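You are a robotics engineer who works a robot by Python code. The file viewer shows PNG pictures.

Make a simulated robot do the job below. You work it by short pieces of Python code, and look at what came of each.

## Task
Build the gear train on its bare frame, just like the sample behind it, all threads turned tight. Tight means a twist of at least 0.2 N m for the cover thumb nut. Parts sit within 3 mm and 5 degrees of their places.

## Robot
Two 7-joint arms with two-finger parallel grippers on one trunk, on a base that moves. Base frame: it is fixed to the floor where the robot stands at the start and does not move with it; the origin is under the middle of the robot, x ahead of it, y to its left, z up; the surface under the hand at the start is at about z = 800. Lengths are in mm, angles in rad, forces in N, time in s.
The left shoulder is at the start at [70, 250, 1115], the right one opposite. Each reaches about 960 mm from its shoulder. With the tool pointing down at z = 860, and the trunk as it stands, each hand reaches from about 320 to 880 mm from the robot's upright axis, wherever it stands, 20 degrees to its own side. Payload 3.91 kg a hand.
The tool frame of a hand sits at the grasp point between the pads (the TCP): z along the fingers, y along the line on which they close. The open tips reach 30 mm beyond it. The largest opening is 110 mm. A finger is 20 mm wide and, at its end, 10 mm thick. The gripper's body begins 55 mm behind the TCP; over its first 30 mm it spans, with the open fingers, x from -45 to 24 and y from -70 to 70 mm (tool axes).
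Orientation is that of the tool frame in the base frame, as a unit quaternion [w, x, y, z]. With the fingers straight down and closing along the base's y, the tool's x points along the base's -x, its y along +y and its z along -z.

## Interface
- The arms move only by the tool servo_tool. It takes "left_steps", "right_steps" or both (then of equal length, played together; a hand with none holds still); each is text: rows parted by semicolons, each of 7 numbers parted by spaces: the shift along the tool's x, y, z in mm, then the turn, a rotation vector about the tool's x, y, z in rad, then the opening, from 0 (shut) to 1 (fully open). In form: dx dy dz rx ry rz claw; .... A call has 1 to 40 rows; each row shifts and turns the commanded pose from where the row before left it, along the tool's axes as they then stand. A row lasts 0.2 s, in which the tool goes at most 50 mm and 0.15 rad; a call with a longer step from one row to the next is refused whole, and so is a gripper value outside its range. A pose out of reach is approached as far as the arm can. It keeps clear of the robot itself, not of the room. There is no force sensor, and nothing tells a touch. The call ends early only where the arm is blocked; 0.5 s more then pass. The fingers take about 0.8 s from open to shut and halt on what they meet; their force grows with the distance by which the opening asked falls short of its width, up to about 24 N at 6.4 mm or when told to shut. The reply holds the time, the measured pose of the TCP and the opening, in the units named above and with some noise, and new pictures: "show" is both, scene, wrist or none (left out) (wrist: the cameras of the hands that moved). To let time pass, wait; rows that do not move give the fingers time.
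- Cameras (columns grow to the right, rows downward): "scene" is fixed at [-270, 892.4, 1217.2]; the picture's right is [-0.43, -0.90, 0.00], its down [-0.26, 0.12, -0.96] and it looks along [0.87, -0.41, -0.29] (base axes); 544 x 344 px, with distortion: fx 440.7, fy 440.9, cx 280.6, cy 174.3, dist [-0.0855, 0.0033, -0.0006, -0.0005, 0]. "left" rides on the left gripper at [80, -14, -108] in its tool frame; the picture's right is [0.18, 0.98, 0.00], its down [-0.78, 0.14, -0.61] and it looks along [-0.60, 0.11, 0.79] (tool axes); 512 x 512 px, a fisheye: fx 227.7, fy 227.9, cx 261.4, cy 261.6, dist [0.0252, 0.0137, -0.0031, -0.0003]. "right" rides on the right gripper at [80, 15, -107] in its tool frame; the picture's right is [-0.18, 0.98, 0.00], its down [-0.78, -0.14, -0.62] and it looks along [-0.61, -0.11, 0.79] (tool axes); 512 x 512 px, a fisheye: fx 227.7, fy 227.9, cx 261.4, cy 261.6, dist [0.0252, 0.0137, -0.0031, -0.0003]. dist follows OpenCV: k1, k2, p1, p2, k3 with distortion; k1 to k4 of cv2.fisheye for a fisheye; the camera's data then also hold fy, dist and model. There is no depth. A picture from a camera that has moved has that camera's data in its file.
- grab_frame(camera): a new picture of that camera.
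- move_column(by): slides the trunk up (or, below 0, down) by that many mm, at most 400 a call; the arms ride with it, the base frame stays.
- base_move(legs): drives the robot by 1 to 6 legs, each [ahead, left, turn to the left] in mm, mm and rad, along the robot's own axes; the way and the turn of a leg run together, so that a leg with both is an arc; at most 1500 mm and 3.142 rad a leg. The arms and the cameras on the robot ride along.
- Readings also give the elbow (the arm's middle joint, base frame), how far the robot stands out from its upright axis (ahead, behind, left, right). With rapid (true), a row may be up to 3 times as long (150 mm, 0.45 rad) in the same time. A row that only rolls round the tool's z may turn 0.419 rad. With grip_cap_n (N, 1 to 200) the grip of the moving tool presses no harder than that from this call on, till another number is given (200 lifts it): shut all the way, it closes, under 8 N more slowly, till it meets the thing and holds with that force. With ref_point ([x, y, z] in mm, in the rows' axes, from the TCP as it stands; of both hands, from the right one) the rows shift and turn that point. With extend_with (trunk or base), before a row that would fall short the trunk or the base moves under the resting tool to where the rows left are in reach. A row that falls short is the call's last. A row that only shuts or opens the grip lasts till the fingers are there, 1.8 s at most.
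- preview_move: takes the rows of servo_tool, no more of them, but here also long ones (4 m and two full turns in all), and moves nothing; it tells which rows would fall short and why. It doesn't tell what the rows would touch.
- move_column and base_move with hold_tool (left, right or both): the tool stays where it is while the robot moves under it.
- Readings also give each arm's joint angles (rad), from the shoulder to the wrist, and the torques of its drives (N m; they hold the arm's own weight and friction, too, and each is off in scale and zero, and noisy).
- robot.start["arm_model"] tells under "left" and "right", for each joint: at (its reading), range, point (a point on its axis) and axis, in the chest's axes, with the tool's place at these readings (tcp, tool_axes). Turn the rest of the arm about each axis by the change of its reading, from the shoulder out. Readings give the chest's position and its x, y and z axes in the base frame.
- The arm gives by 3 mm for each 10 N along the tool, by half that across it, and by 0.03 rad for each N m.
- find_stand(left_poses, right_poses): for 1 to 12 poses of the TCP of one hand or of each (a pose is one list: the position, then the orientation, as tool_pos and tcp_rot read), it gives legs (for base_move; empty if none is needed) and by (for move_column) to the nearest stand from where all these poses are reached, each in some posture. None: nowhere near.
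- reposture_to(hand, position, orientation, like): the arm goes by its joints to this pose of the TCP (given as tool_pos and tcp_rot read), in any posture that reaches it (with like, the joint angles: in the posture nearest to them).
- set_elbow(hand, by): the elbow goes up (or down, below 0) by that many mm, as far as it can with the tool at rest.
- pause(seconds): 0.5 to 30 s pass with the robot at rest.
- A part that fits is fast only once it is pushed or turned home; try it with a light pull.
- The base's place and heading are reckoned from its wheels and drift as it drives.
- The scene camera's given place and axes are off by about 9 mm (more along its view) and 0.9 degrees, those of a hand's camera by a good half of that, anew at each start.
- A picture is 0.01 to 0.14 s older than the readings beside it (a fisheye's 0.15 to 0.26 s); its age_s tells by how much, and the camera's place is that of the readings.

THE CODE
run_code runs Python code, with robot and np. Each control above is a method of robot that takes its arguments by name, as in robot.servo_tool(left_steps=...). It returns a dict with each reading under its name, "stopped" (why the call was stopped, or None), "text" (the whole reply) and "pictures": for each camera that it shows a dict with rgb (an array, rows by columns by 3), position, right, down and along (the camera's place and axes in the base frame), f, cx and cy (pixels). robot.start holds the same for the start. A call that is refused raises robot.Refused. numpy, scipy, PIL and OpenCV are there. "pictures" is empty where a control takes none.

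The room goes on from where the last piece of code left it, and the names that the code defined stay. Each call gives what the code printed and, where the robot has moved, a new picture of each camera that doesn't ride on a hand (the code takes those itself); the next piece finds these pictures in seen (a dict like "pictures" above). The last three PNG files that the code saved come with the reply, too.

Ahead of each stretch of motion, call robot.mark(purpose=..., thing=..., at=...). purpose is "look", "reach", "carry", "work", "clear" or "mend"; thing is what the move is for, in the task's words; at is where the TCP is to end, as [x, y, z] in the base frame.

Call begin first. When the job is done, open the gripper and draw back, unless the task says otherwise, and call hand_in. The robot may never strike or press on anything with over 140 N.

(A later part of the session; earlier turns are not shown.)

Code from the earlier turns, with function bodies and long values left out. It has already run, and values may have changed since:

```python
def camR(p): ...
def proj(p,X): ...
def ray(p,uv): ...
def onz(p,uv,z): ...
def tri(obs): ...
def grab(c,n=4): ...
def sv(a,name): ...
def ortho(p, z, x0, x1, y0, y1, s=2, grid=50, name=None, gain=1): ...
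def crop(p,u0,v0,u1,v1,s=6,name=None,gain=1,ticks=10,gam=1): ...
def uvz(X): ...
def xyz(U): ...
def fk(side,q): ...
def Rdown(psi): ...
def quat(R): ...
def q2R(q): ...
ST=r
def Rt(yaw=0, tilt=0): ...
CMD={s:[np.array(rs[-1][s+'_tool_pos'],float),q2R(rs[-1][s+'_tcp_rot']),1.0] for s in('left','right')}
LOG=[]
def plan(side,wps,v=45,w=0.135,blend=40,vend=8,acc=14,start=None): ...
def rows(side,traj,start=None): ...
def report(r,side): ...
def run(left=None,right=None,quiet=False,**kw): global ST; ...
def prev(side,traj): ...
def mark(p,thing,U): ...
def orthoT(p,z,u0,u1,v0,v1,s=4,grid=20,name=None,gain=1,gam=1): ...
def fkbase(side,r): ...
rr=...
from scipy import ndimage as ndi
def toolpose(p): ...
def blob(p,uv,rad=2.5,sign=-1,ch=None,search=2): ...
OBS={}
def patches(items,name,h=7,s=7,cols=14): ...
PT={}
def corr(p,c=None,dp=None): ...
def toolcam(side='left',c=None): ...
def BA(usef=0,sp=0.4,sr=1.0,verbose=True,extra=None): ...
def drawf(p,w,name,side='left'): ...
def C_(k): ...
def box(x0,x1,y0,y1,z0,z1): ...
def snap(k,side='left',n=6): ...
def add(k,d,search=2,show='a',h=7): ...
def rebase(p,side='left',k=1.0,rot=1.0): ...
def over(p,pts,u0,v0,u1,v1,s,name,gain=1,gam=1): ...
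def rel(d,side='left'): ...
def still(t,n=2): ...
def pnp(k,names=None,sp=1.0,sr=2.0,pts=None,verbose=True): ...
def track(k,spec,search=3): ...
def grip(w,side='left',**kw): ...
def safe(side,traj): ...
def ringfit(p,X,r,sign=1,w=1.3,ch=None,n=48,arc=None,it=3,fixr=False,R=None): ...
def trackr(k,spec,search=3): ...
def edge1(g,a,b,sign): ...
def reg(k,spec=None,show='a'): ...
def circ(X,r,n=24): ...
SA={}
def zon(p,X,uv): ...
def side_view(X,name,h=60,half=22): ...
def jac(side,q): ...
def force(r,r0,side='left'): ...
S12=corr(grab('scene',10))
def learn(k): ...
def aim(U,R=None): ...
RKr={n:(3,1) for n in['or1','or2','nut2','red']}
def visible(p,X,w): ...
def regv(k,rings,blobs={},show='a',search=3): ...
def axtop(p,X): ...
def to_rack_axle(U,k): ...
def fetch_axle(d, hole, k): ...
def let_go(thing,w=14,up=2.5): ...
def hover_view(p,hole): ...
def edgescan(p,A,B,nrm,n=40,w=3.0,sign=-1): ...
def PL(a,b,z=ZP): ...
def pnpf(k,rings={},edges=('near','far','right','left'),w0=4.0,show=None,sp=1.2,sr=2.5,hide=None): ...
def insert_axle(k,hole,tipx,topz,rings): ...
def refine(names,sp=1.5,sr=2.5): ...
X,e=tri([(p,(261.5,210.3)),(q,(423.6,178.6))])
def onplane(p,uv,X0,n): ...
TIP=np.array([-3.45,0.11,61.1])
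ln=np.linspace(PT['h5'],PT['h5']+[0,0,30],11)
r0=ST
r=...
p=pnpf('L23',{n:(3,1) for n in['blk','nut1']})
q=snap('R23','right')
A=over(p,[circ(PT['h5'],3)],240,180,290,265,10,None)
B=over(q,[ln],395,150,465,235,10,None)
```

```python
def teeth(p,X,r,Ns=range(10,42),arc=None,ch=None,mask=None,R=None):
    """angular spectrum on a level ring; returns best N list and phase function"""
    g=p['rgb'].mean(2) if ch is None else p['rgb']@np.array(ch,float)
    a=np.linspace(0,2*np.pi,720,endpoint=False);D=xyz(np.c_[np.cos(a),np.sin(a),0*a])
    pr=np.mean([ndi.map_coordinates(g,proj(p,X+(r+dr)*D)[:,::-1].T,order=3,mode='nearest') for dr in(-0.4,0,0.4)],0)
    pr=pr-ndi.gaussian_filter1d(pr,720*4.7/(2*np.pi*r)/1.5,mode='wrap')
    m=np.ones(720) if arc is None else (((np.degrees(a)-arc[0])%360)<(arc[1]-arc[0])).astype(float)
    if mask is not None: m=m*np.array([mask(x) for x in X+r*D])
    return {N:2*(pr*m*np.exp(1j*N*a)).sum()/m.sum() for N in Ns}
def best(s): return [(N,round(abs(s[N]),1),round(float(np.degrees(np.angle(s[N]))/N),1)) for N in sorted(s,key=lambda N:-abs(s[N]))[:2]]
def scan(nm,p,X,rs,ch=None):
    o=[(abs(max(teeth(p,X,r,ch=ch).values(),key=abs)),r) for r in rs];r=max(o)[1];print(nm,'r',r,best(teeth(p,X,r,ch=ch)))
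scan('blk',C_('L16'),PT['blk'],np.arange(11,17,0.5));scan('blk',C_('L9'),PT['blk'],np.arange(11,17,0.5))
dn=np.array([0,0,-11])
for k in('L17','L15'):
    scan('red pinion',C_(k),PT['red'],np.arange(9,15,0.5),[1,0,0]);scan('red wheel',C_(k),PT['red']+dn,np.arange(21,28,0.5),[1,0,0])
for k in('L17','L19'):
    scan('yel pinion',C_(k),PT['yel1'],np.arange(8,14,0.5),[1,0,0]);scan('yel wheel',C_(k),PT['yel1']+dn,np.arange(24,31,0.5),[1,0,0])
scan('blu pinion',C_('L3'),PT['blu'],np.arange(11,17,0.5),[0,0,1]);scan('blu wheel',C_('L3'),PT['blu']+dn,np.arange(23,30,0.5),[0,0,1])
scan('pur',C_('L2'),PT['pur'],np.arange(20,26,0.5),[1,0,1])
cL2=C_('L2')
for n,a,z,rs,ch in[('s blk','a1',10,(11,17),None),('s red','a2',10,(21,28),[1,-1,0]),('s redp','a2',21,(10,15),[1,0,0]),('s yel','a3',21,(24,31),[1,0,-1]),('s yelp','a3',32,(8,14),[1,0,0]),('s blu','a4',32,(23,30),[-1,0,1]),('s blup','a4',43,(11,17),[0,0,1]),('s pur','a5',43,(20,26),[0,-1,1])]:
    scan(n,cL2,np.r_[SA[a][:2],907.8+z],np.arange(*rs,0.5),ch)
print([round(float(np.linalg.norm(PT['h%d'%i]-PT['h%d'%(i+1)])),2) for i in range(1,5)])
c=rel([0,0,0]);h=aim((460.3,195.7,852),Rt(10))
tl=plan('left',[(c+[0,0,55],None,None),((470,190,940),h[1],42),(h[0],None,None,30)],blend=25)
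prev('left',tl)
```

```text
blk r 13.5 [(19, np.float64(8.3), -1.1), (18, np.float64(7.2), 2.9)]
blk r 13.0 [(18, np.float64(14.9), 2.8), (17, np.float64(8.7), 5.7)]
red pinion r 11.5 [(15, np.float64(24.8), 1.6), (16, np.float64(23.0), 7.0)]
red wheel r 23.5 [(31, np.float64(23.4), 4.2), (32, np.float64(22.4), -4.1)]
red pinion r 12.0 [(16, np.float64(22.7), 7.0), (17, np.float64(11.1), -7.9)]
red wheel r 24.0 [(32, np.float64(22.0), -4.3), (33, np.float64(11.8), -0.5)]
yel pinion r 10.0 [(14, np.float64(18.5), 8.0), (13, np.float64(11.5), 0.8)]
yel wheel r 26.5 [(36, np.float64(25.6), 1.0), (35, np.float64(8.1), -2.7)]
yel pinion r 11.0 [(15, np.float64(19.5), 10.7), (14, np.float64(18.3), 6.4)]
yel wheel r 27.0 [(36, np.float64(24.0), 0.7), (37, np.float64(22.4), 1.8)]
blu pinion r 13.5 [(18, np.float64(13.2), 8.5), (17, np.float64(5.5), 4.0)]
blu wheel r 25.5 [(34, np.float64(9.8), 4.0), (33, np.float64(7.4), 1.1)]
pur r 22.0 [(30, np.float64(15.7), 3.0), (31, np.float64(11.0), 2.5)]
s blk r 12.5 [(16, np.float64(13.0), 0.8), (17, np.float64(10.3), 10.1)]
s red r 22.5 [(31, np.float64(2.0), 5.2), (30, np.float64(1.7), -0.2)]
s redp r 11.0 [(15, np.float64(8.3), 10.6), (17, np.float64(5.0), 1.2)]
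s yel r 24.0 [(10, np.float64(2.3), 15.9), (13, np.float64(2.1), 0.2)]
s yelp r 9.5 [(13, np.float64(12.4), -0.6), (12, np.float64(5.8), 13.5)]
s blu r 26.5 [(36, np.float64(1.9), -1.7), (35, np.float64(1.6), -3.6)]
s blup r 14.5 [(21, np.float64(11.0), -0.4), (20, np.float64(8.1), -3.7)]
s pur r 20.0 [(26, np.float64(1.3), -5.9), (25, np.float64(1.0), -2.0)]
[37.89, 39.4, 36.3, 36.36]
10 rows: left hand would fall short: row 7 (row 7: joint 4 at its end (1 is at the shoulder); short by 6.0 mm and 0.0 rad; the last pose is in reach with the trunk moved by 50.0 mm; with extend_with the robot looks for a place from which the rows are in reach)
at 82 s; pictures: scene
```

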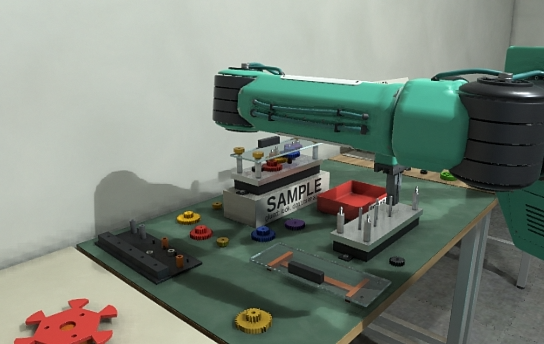

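```python
let_go('fifth axle',w=14,up=1.5)
c=rel([0,0,0]);h=aim((460.3,195.7,850),Rt(10))
tl=plan('left',[(c+[0,0,48],None,None,25),((478,95,930),None,25),((462,170,880),h[1],42),(h[0],None,None,25)],blend=22)
mark('reach','black pinion',(460.3,195.7,850))
r=run(left=safe('left',still(tl)))
p=pnpf('L24',{'blk':(3,1)},edges=('near','left','right'));learn('L24')
over(p,[PT[n] for n in PT],0,0,512,330,2.6,'a',1.1);
X,rr,e=ringfit(p,PT['blk'],3);print(uvz(X),rr,e,uvz(X-p['T']))
q=snap('R24','right');crop(q,380,130,512,260,8,name='b');
```

```text
Traceback (most recent call last):
  File "code52", line 6, in <module>
    r=run(left=safe('left',still(tl)))
               ~~~~^^^^^^^^^^^^^^^^^^
  File "code26", line 7, in safe
    if 'every row is in reach' not in t: raise Exception(t)
                                         ^^^^^^^^^^^^^^^^^^
Exception: left hand would fall short: row 9 (row 9: joint 4 at its end (1 is at the shoulder); short by 7.0 mm and 0.0 rad; the last pose is in reach with the trunk moved by 50.0 mm; with extend_with the robot looks for a place from which the rows are in reach)
at 83 s; pictures: scene
```

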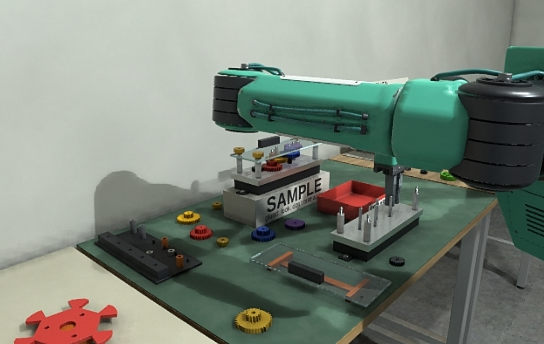

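```python
mark('clear','fifth axle',rel([0,0,70]))
r=robot.move_column(by=70,hold_tool='right');ST=r;print(r['text'][:900])
CMD['left'][0]=CMD['left'][0]+[0,0,70];report(r,'left');report(r,'right')
c=rel([0,0,0]);h=aim((460.3,195.7,850),Rt(10))
tl=plan('left',[((482,95,935),None,25),((462,175,880),h[1],42),(h[0],None,None,25)],blend=25)
mark('reach','black pinion',(460.3,195.7,850))
r=run(left=safe('left',still(tl)))
p=pnpf('L24',{'blk':(3,1)},edges=('near','left','right'));learn('L24')
over(p,[PT[n] for n in PT],0,0,512,330,2.6,'a',1.1);
X,rr,e=ringfit(p,PT['blk'],3);print(uvz(X),rr,e,uvz(X-p['T']))
q=snap('R24','right');crop(q,380,130,512,260,8,name='b');
```

```text
t: 85.2
left_tool_pos: [483.8, 270.3, 955.8]
left_tcp_rot: [0.001, -0.212, 0.977, 0.0]
left_grip_width: 13.7
left_joint angles: [1.599, 0.527, -1.702, 2.047, 1.532, -1.454, 1.946]
left_joint torques: [22.91, 0.24, 9.47, 0.56, -0.07, -0.19, 0.07]
left_elbow: [440.4, 638.7, 1192.2]
right_tool_pos: [599.8, 132.1, 935.4]
right_tcp_rot: [0.231, -0.428, 0.866, 0.116]
right_grip_width: 109.9
right_joint angles: [1.131, 0.654, -1.246, 1.929, -2.026, 1.225, -2.855]
right_joint torques: [19.52, 2.98, 9.46, 3.38, -0.2, -0.15, -0.12]
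right_elbow: [386.6, -276.1, 1050.2]
trunk travel left (down, up): [-620.0, 320.0]
robot x, y, heading: [15.7, 201.7, 0.005]
stands out: [651.0, 290.0, 504.0, 557.0]
chest position: [20.3, 201.3, 1184.6]
chest axes: [[1.0, 0.002, -0.0042], [-0.002, 1.0, 0.0003], [0.0042, -0.0003, 1.0]]
left t 85.2 uvz [552.33  45.33 955.8 ] err [ 2.74  2.46 -4.34] rot err(mrad) [ 4.06 -7.13  1.23] grip 13.7 stopped None
   q [1.599, 0.527, -1.702, 2.047, 1.532, -1.454, 1.946] tau [22.91, 0.24, 9.47, 0.56, -0.07, -0.19, 0.07] elbow [ 665.61  398.56 1192.2 ]
right t 85.2 uvz [ 600.58 -128.53  935.4 ] err [0.58 1.47 0.4 ] rot err(mrad) [2.48 2.09 2.59] grip 109.9 stopped None
   q [1.131, 0.654, -1.246, 1.929, -2.026, 1.225, -2.855] tau [19.52, 2.98, 9.46, 3.38, -0.2, -0.15, -0.12] elbow [ 237.29 -411.56 1050.2 ]
left t 87.6 uvz [461.44 199.18 849.3 ] err [ 3.83  3.6  -3.52] rot err(mrad) [-1.62 -4.19 -1.74] grip 42.3 stopped None
   q [1.388, 0.824, -1.927, 2.457, 1.1, -1.367, 2.3] tau [16.58, 0.57, 6.46, 3.88, 0.01, -0.18, 0.07] elbow [ 634.31  515.8  1124.  ]
L24 TCP from camera [460.86 198.37 848.6 ] minus cmd [ 3.25  2.79 -4.22] rot [ 1.4  -3.71 -2.44]
L24 pnp TCP [461.42 197.98 849.31] minus cmd [ 3.81  2.41 -3.51] tilt [ 0.44 -3.49 -1.52] corr [ 0.67 -0.12  0.71 -0.97 -0.2   0.91] {'near': (28, 0.11), 'right': (12, 0.36)} {'blk': [-0.0, 0.0]}
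[460.   195.86 806.8 ] 3.102494423809119 0.19259107390507588 [ -1.42  -2.13 -42.51]
R24 TCP from camera [ 601.47 -127.61  937.4 ] minus cmd [1.47 2.39 2.4 ] rot [2.33 0.7  4.91]
at 88 s; pictures: scene, a.png, b.png
```

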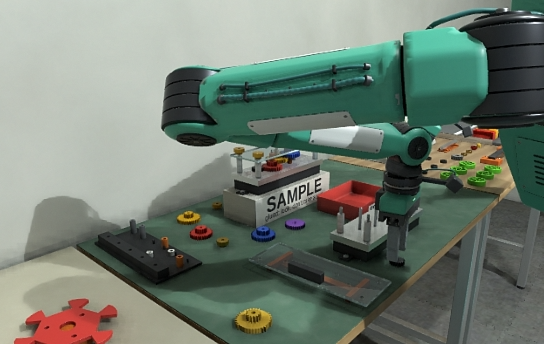

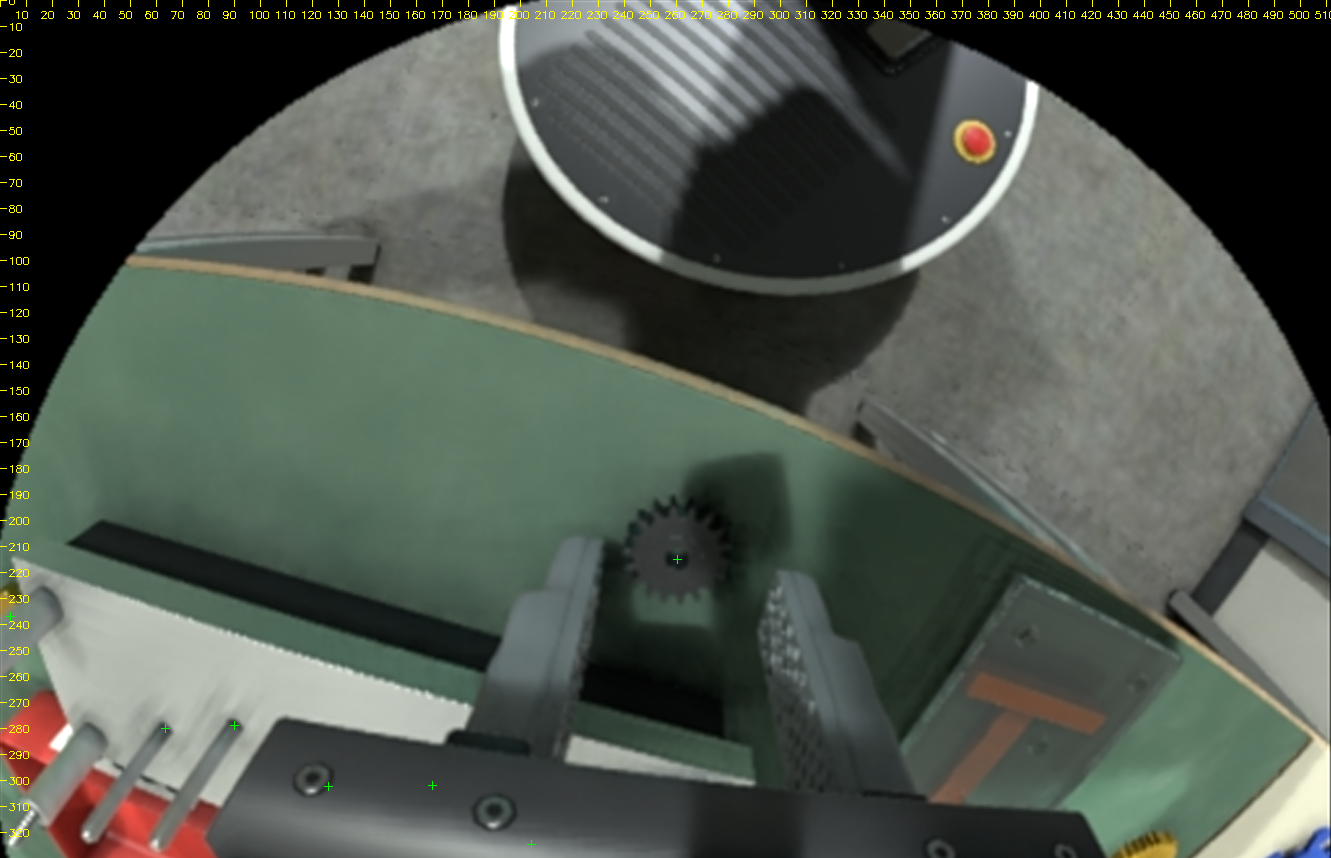

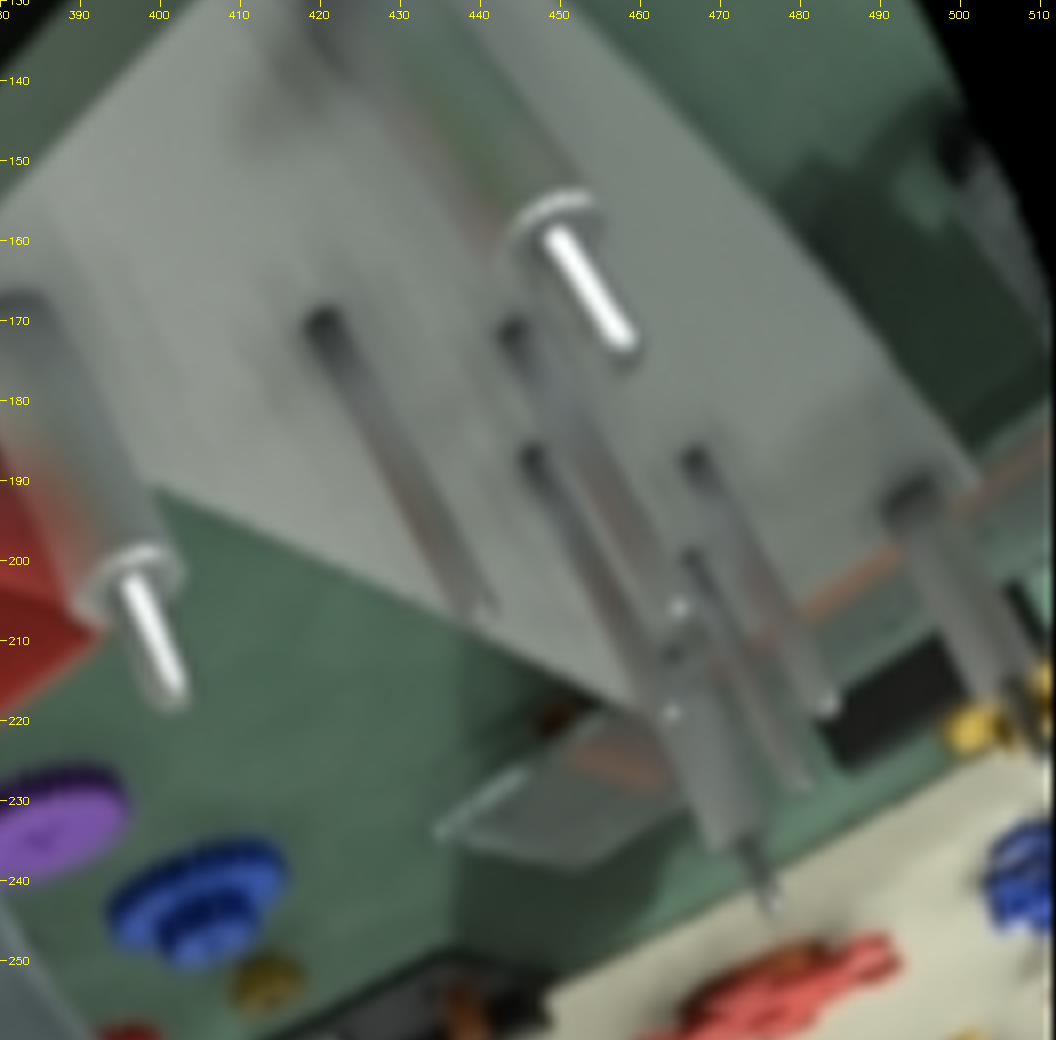

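```python
def grasp_at(d,w,thing,ztool,R=None,**kw):
    """d: part's top centre relative to the TCP (table axes); ends with the top at tool z=ztool"""
    mark('reach',thing,rel([d[0],d[1],d[2]+ztool]))
    run(left=still(plan('left',[(rel([d[0],d[1],min(-2,d[2]+35)]),R,None),(rel([d[0],d[1],d[2]+ztool]),None,w)],v=12,blend=4,vend=5),1),quiet=True)
    return grip(0,**kw)
def inhand(p,ztool,x0=0,r=3.1,sign=1,ch=None,search=4):
    """bore centre of the held part in tool axes, given the height of its top face"""
    X=p['T']+p['R']@np.array([x0,0,ztool]);uv=blob(p,proj(p,X),r*228/np.linalg.norm(X-p['position']),-sign,ch=ch,search=search)
    X=onplane(p,uv,X,p['R'][:,2]);X,rr,e=ringfit(p,X,r,sign,ch=ch);t=p['R'].T@(X-p['T']);print('in hand',t,'r %.2f rms %.2f'%(rr,e));return t
d=uvz(X-p['T'])
grasp_at(d,38,'black pinion',22.5)
g_=pnpf('L25',{},edges=('near',));zt=g_['T'][2]-806.85;print('top at tool z',zt);H=inhand(g_,zt)
a1=uvz(PT['h1']);h=aim((a1[0]+H[0],a1[1]-H[1],886.5+4+10.5+zt),Rt(0));c=rel([0,0,0])
mark('carry','black pinion to the first axle',(a1[0],a1[1],924))
tl=plan('left',[(c+[1,-2,25],None,None,20),((477,168,905),None,None),((505,170,938),h[1],None),(h[0]+[0,0,12],None,None,30),(h[0],None,None,15)],blend=18)
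r=run(left=safe('left',still(tl)))
p=pnpf('L26',{'nut1':(3,1)});learn('L26');H=inhand(p,zt,H[0])
B=p['T']+p['R']@(H+[0,0,10.5]);print('bore to axle',uvz(PT['h1']+[0,0,49.5]-B))
AX=lambda i,z=46.5: PT['h%d'%i]+[0,0,z]
over(p,[circ(p['T']+p['R']@H,3.1)]+[AX(i) for i in range(1,6)]+[circ(PT['h1'],3)],140,150,340,280,7,'a',1.2);side_view(PT['h1']+[0,0,20],'c');
```

```text
left t 89.1 uvz [461.37 197.56 830.7 ] err [ 5.17  4.11 -2.11] rot err(mrad) [ 0.36 -4.45 -1.74] grip 28.9 stopped None
   q [1.353, 0.806, -1.96, 2.424, 1.045, -1.344, 2.306] tau [14.91, 1.5, 5.56, 3.95, -0.13, 0.06, 0.05] elbow [ 635.13  509.16 1115.5 ]
L25 TCP from camera [458.83 196.64 828.47] minus cmd [ 2.64  3.19 -4.35] rot [ 1.35 -2.01 -1.29]
L25 pnp TCP [459.48 196.59 829.91] minus cmd [ 3.28  3.14 -2.9 ] tilt [ 1.94 -2.1  -1.76] corr [ 0.61  0.22  1.45  0.57  0.17 -0.46] {'near': (11, 0.14)} 
top at tool z 23.062592656810352
in hand [-0.79  0.54 23.06] r 3.14 rms 0.16
left t 91.0 uvz [555.77 182.13 923.5 ] err [ 3.76  2.19 -3.37] rot err(mrad) [ 1.   -6.03  5.27] grip 28.9 stopped None
   q [1.564, 0.897, -1.798, 2.3, 1.405, -1.4, 1.843] tau [17.64, -0.6, 8.08, 1.43, -0.11, -0.15, 0.08] elbow [ 629.76  540.29 1181.7 ]
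L26 TCP from camera [553.37 180.93 924.56] minus cmd [ 1.36  0.99 -2.31] rot [ 0.3  -8.27  3.5 ]
L26 pnp TCP [554.14 182.08 924.8 ] minus cmd [ 2.13  2.14 -2.08] tilt [ 1.41 -6.19  3.83] corr [0.22 1.37 0.24 0.14 2.36 0.34] {'near': (40, 0.09), 'far': (25, 0.15), 'right': (13, 0.16), 'left': (14, 0.12)} {'nut1': [0.0, -0.1]}
in hand [-0.84  0.59 23.06] r 3.09 rms 0.39
bore to axle [ 0.65 -2.27 -4.93]
at 91 s; pictures: scene, a.png, c.png
```

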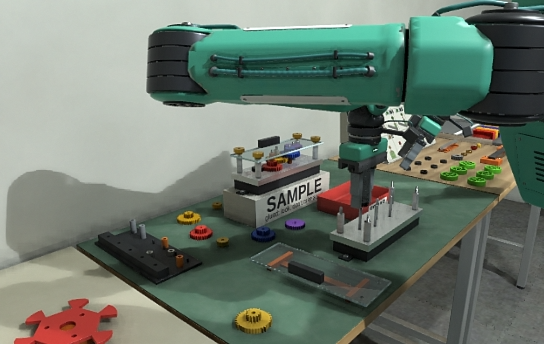

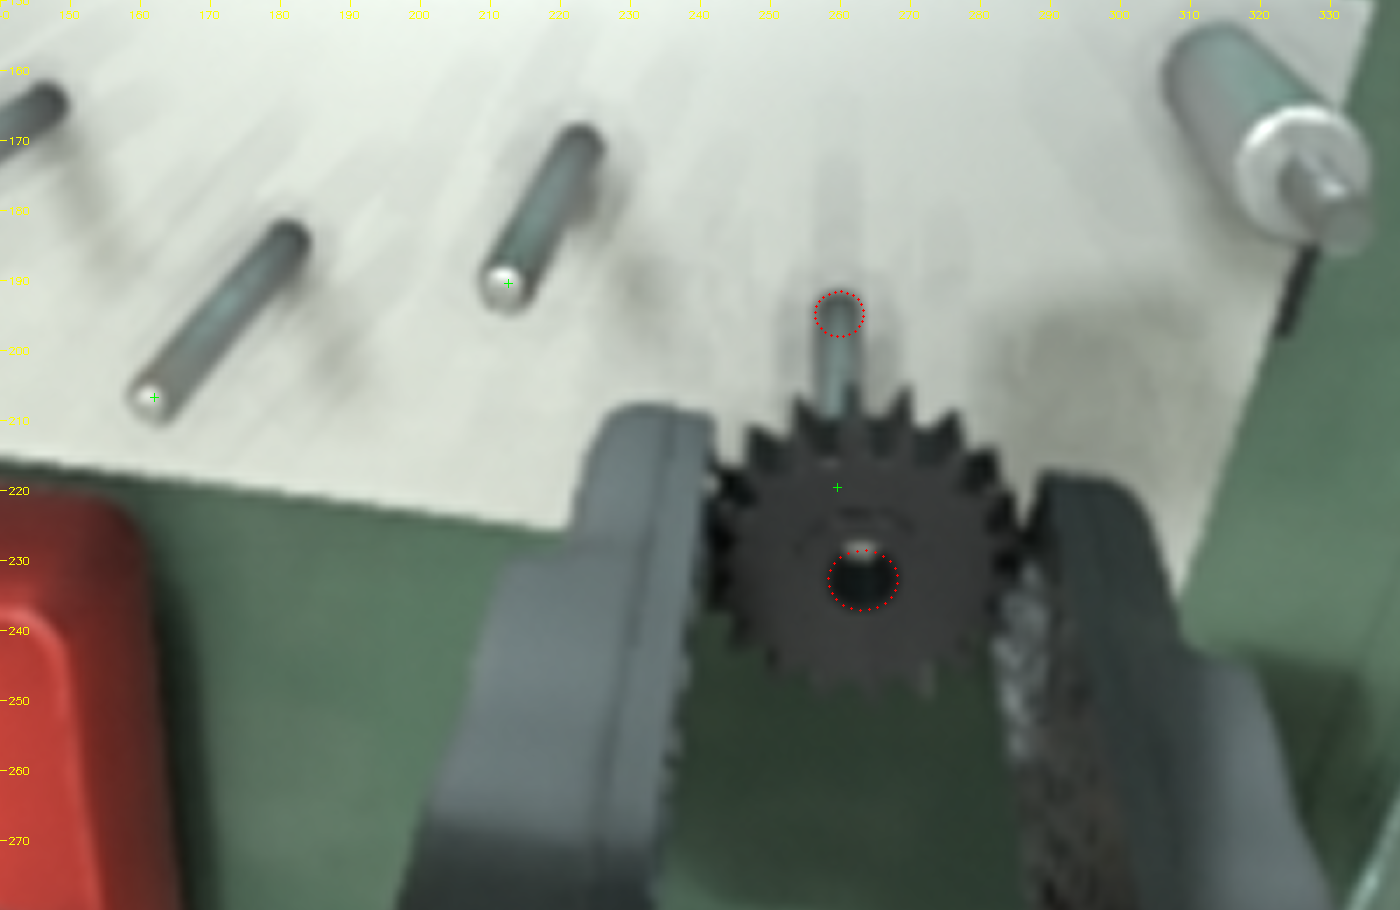

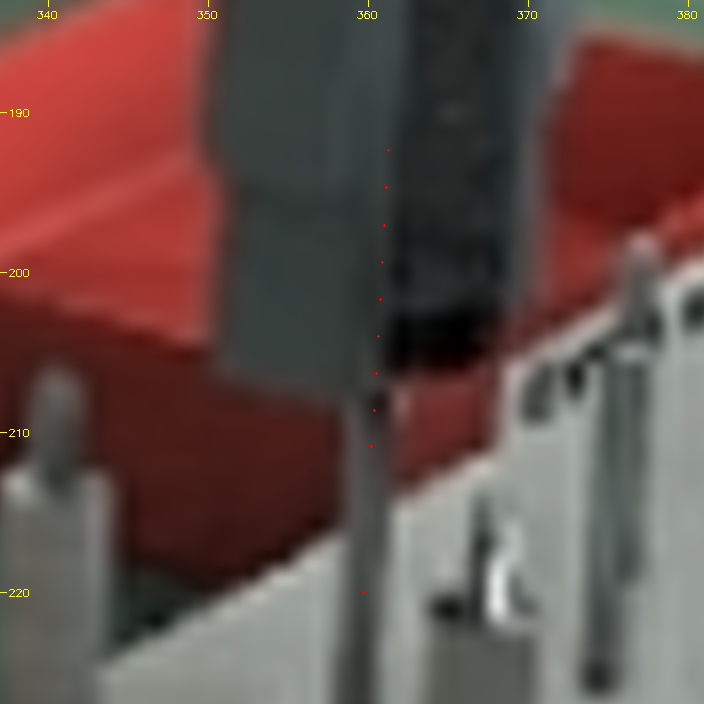

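```python
FRING={'nut1':(3,1)}
def bore_err(p,H,thick,top):
    return uvz(top-(p['T']+p['R']@(np.array(H)+[0,0,thick])))
def centre_on(k,top,H,thick,thing,tol=0.8,R=None,**kw):
    p=C_(k);d=bore_err(p,H,thick,top)
    for i in range(3):
        print('bore to top',d)
        if np.hypot(*d[:2])<tol and R is None: break
        mark('carry',thing,uvz(p['T'])+[d[0],d[1],d[2]+1.5])
        run(left=still(plan('left',[(rel([d[0],d[1],min(0,d[2]+1.5)]),R,None)],v=5,vend=3)),quiet=True);R=None
        k=k+'c';p=pnpf(k,FRING,**kw);d=bore_err(p,H,thick,top)
    return k,d
def start_on(k,d,H,thick,top,thing,depth=7,**kw):
    r0=ST;mark('work',thing,rel([d[0],d[1],d[2]-depth]))
    r=run(left=still(plan('left',[(rel([d[0],d[1],min(0,d[2]+1)]),None,None,3),(rel([d[0],d[1],d[2]-depth]),None,None,3.5)],vend=3.5,blend=0.4)),quiet=True)
    p=pnpf(k+'s',FRING,**kw);print('force',force(r,r0),'bore to top',bore_err(p,H,thick,top));return k+'s'
k,d=centre_on('L26',AX(1,49.5),H,10.5,'black pinion over the first axle')
k=start_on(k,d,H,10.5,AX(1,49.5),'black pinion onto the first axle');p=C_(k)
over(p,[circ(p['T']+p['R']@H,3.1)]+[AX(i) for i in range(1,6)]+[circ(PT['h1'],3)],200,170,320,270,8,'a',1.4);
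```

```text
bore to top [ 0.65 -2.27 -4.93]
L26c TCP from camera [553.97 179.18 921.22] minus cmd [ 1.31  1.52 -2.23] rot [ 1.7  -6.34  5.15]
L26c pnp TCP [555.09 179.59 921.24] minus cmd [ 2.43  1.93 -2.2 ] tilt [ 2.47 -6.24  4.96] corr [ 0.85  0.83  0.02  0.66  0.41 -0.18] {'near': (40, 0.09), 'far': (25, 0.14), 'right': (13, 0.16), 'left': (15, 0.12)} {'nut1': [-0.4, -0.0]}
bore to top [-0.3   0.18 -1.37]
L26cs TCP from camera [554.85 178.82 911.1 ] minus cmd [ 2.49  0.98 -3.97] rot [ 1.15 -6.19  2.13]
L26cs pnp TCP [554.65 179.55 911.81] minus cmd [ 2.29  1.7  -3.26] tilt [ 2.05 -6.94  4.33] corr [-0.48  0.57  0.71  1.13 -0.31  2.2 ] {'near': (40, 0.09), 'far': (25, 0.13), 'right': (13, 0.2), 'left': (15, 0.14)} {'nut1': [-0.1, 0.0]}
force [-0.22  0.26  1.91] bore to top [0.11 0.24 8.06]
at 93 s; pictures: scene, a.png
```

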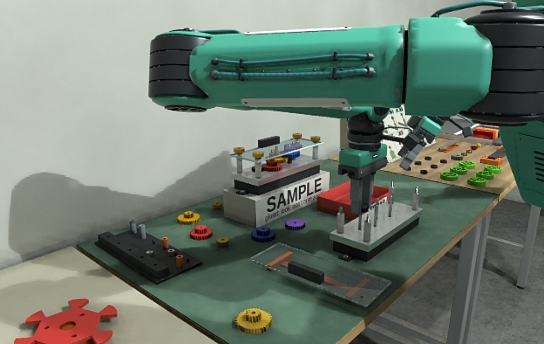

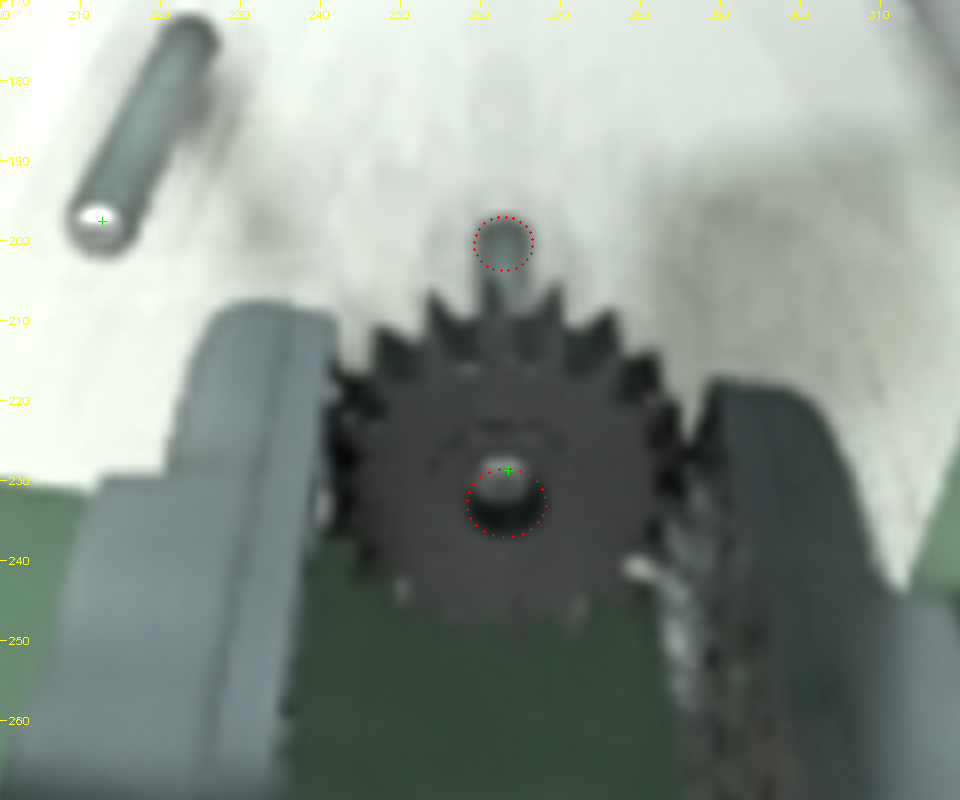

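```python
def slide_down(k,H,thick,seat,thing,press=1.2,v=14,**kw):
    p=C_(k);r0=ST;dz=seat-(p['T']+p['R']@(np.array(H)+[0,0,thick]))[2]
    mark('work',thing,uvz(p['T'])+[0,0,dz])
    r=run(left=still(plan('left',[(rel([0,0,dz-press]),None,None)],v=v,vend=3,acc=8)),quiet=True)
    p=pnpf(k+'d',FRING,**kw);print('force',force(r,r0),'underside above seat',(p['T']+p['R']@(np.array(H)+[0,0,thick]))[2]-seat,'grip',r['left_grip_width']);return k+'d'
k=slide_down(k,H,10.5,837,'black pinion down the first axle');p=C_(k)
over(p,[circ(p['T']+p['R']@H,3.1)]+[AX(i) for i in range(1,6)],200,170,320,290,8,'a',1.4);side_view(PT['h1'],'c');
```

```text
L26csd TCP from camera [554.6  179.44 870.13] minus cmd [ 2.24  1.6  -2.49] rot [ 2.5  -8.81  3.78]
L26csd pnp TCP [554.62 179.75 869.58] minus cmd [ 2.26  1.9  -3.04] tilt [ 1.52 -9.54  4.69] corr [-0.11  0.29 -0.55 -0.59 -1.07  0.91] {'near': (37, 0.05), 'far': (29, 0.17), 'right': (11, 0.23), 'left': (11, 0.03)} {'nut1': [-0.2, -0.1]}
force [-1.8   0.3  -1.75] underside above seat -0.9742028787989057 grip 28.9
at 94 s; pictures: scene, a.png, c.png
```

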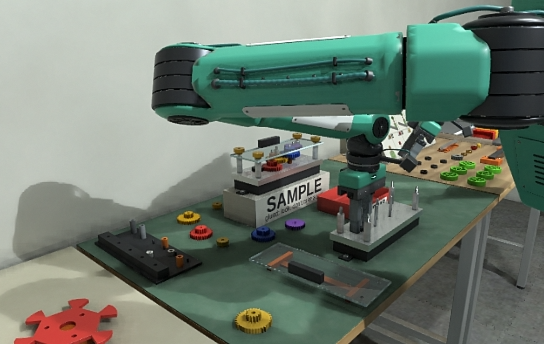

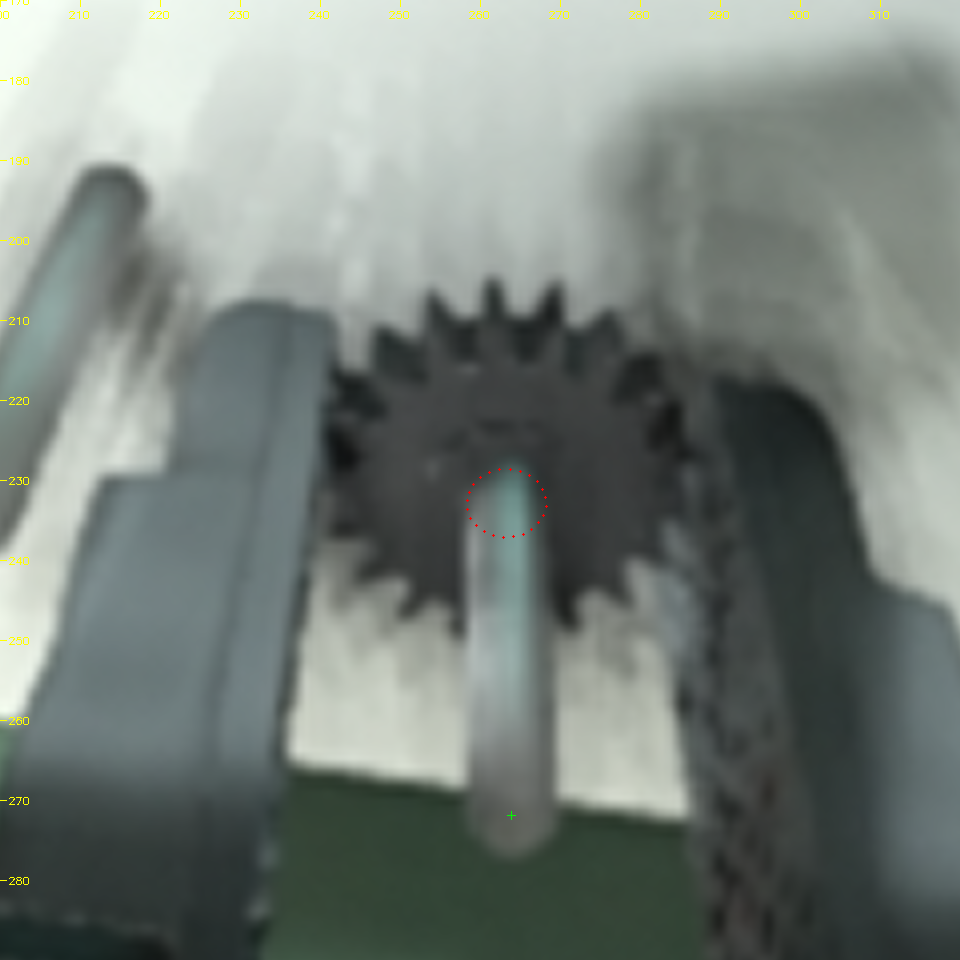

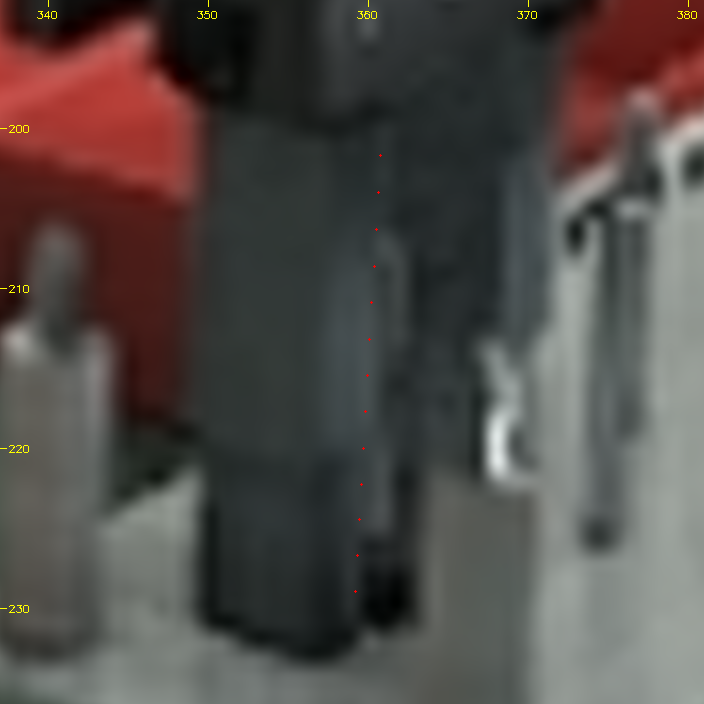

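```python
def leave_to(U,R,w,thing,up=940,mid=None,wopen=None,hover_v=22):
    c=rel([0,0,0]);h=aim(U,R)
    mark('reach',thing,U)
    wps=[((c[0],c[1],up),None,None,30)]
    if mid is not None: wps+=mid
    wps+=[((h[0][0],h[0][1],max(U[2]+35,900)),h[1],w),(h[0],None,None,hover_v)]
    r=run(left=safe('left',still(plan('left',wps,blend=22))));return r
let_go('black pinion',w=35,up=0.5)
U=uvz(PT['red'])+[0,0,43]
leave_to(U,Rt(-90),40,'red double gear',up=945,mid=[((660,280,950),Rt(-40),None)])
RKr.update(gr1=(3.1,1),gr2=(3.1,1),wh1=(3.1,1),wh2=(3.1,1),blu=(3,1),nut3=(3,1),pur=(3,1));RKb={}
p=regv('L27',RKr,RKb);learn('L27')
X,rr,e=ringfit(p,PT['red'],3);print(uvz(X),rr,e,uvz(X-p['T']))
over(p,[PT[n] for n in PT],0,0,512,330,2.6,'b',1.1);
```

```text
left t 99.7 uvz [851.27 361.76 861.1 ] err [ 3.02  4.43 -0.12] rot err(mrad) [ 1.74 -4.93  6.11] grip 39.6 stopped None
   q [1.515, 1.084, -1.838, 1.471, 1.574, -1.25, -0.75] tau [21.01, 0.28, 10.07, -0.23, -0.15, -0.22, 0.07] elbow [ 590.26  605.54 1168.6 ]
L27 TCP from camera [850.69 359.2  860.76] minus cmd [ 2.45  1.87 -0.46] rot [ 1.47 -4.03  4.14]
L27 pnp TCP [851.57 361.98 860.31] minus cmd [ 3.33  4.65 -0.91] tilt [-1.13 -5.86  3.46] res {'or2': [0.5, 1.3], 'nut2': [-0.6, 0.2], 'red': [-0.4, -4.9], 'yel1': [-0.9, 0.5], 'gr1': [0.0, -1.1], 'gr2': [0.7, -2.0], 'wh1': [0.8, 2.1]}
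[850.23 357.15 816.83] 3.7744723387456713 0.4434068704806212 [ -1.34  -4.83 -43.48]
at 100 s; pictures: scene, a.png, b.png
```

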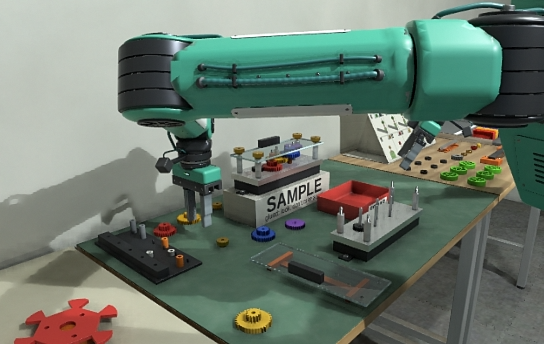

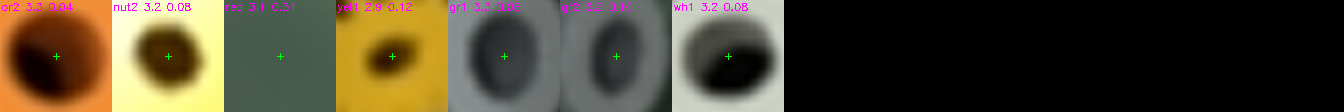

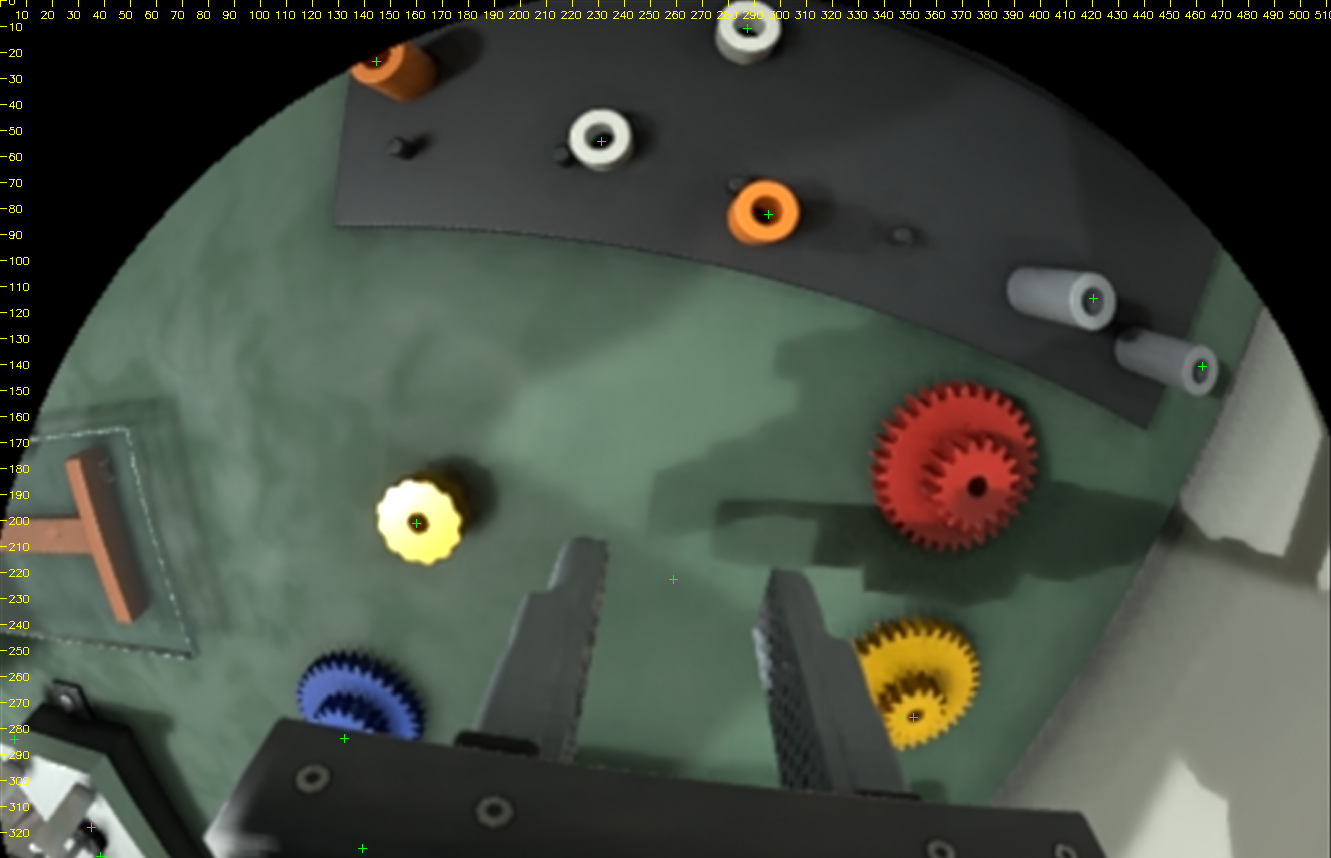

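```python
print([ (round(x[0]['t'],1),uvz(x[1]['left'][0]).round(0).tolist()) for x in LOG[-3:]])
OBS.pop(('L27','red'))
PT['red0']=PT.pop('red')
for k in [k for k in OBS if k[1]=='red']: OBS[k[0],'red0']=OBS.pop(k)
p=pnp('L27')
uv=blob(p,(376,187),3.5,-1);X=onz(p,uv,817.);X,rr,e=ringfit(p,X,3);print('red now',uvz(X),rr,e)
Sn=grab('scene',8)
sv(np.vstack([crop(S12,80,185,280,275,7),crop(Sn,80,185,280,275,7)]),'a')
print('scene',uvz(onz(corr(Sn),blob(Sn,(165,224.5),1.5,-1),817)))
crop(Sn,220,160,440,344,6,name='b');
```

```text
[(94.1, [552.0, 178.0, 873.0]), (95.1, [552.0, 178.0, 873.0]), (99.7, [848.0, 357.0, 861.0])]
L27 pnp TCP [851.8  361.78 860.31] minus cmd [ 3.56  4.44 -0.91] tilt [-1.65 -6.06  4.24] res {'or2': [0.3, 0.9], 'nut2': [-0.9, -0.2], 'yel1': [-1.1, 0.3], 'gr1': [-0.1, -1.4], 'gr2': [0.6, -2.3], 'wh1': [0.5, 1.6]}
red now [924.91 401.43 817.  ] 2.970417392283337 0.0777608405130376
scene [926.05 400.09 817.  ]
at 100 s; pictures: a.png, b.png
```

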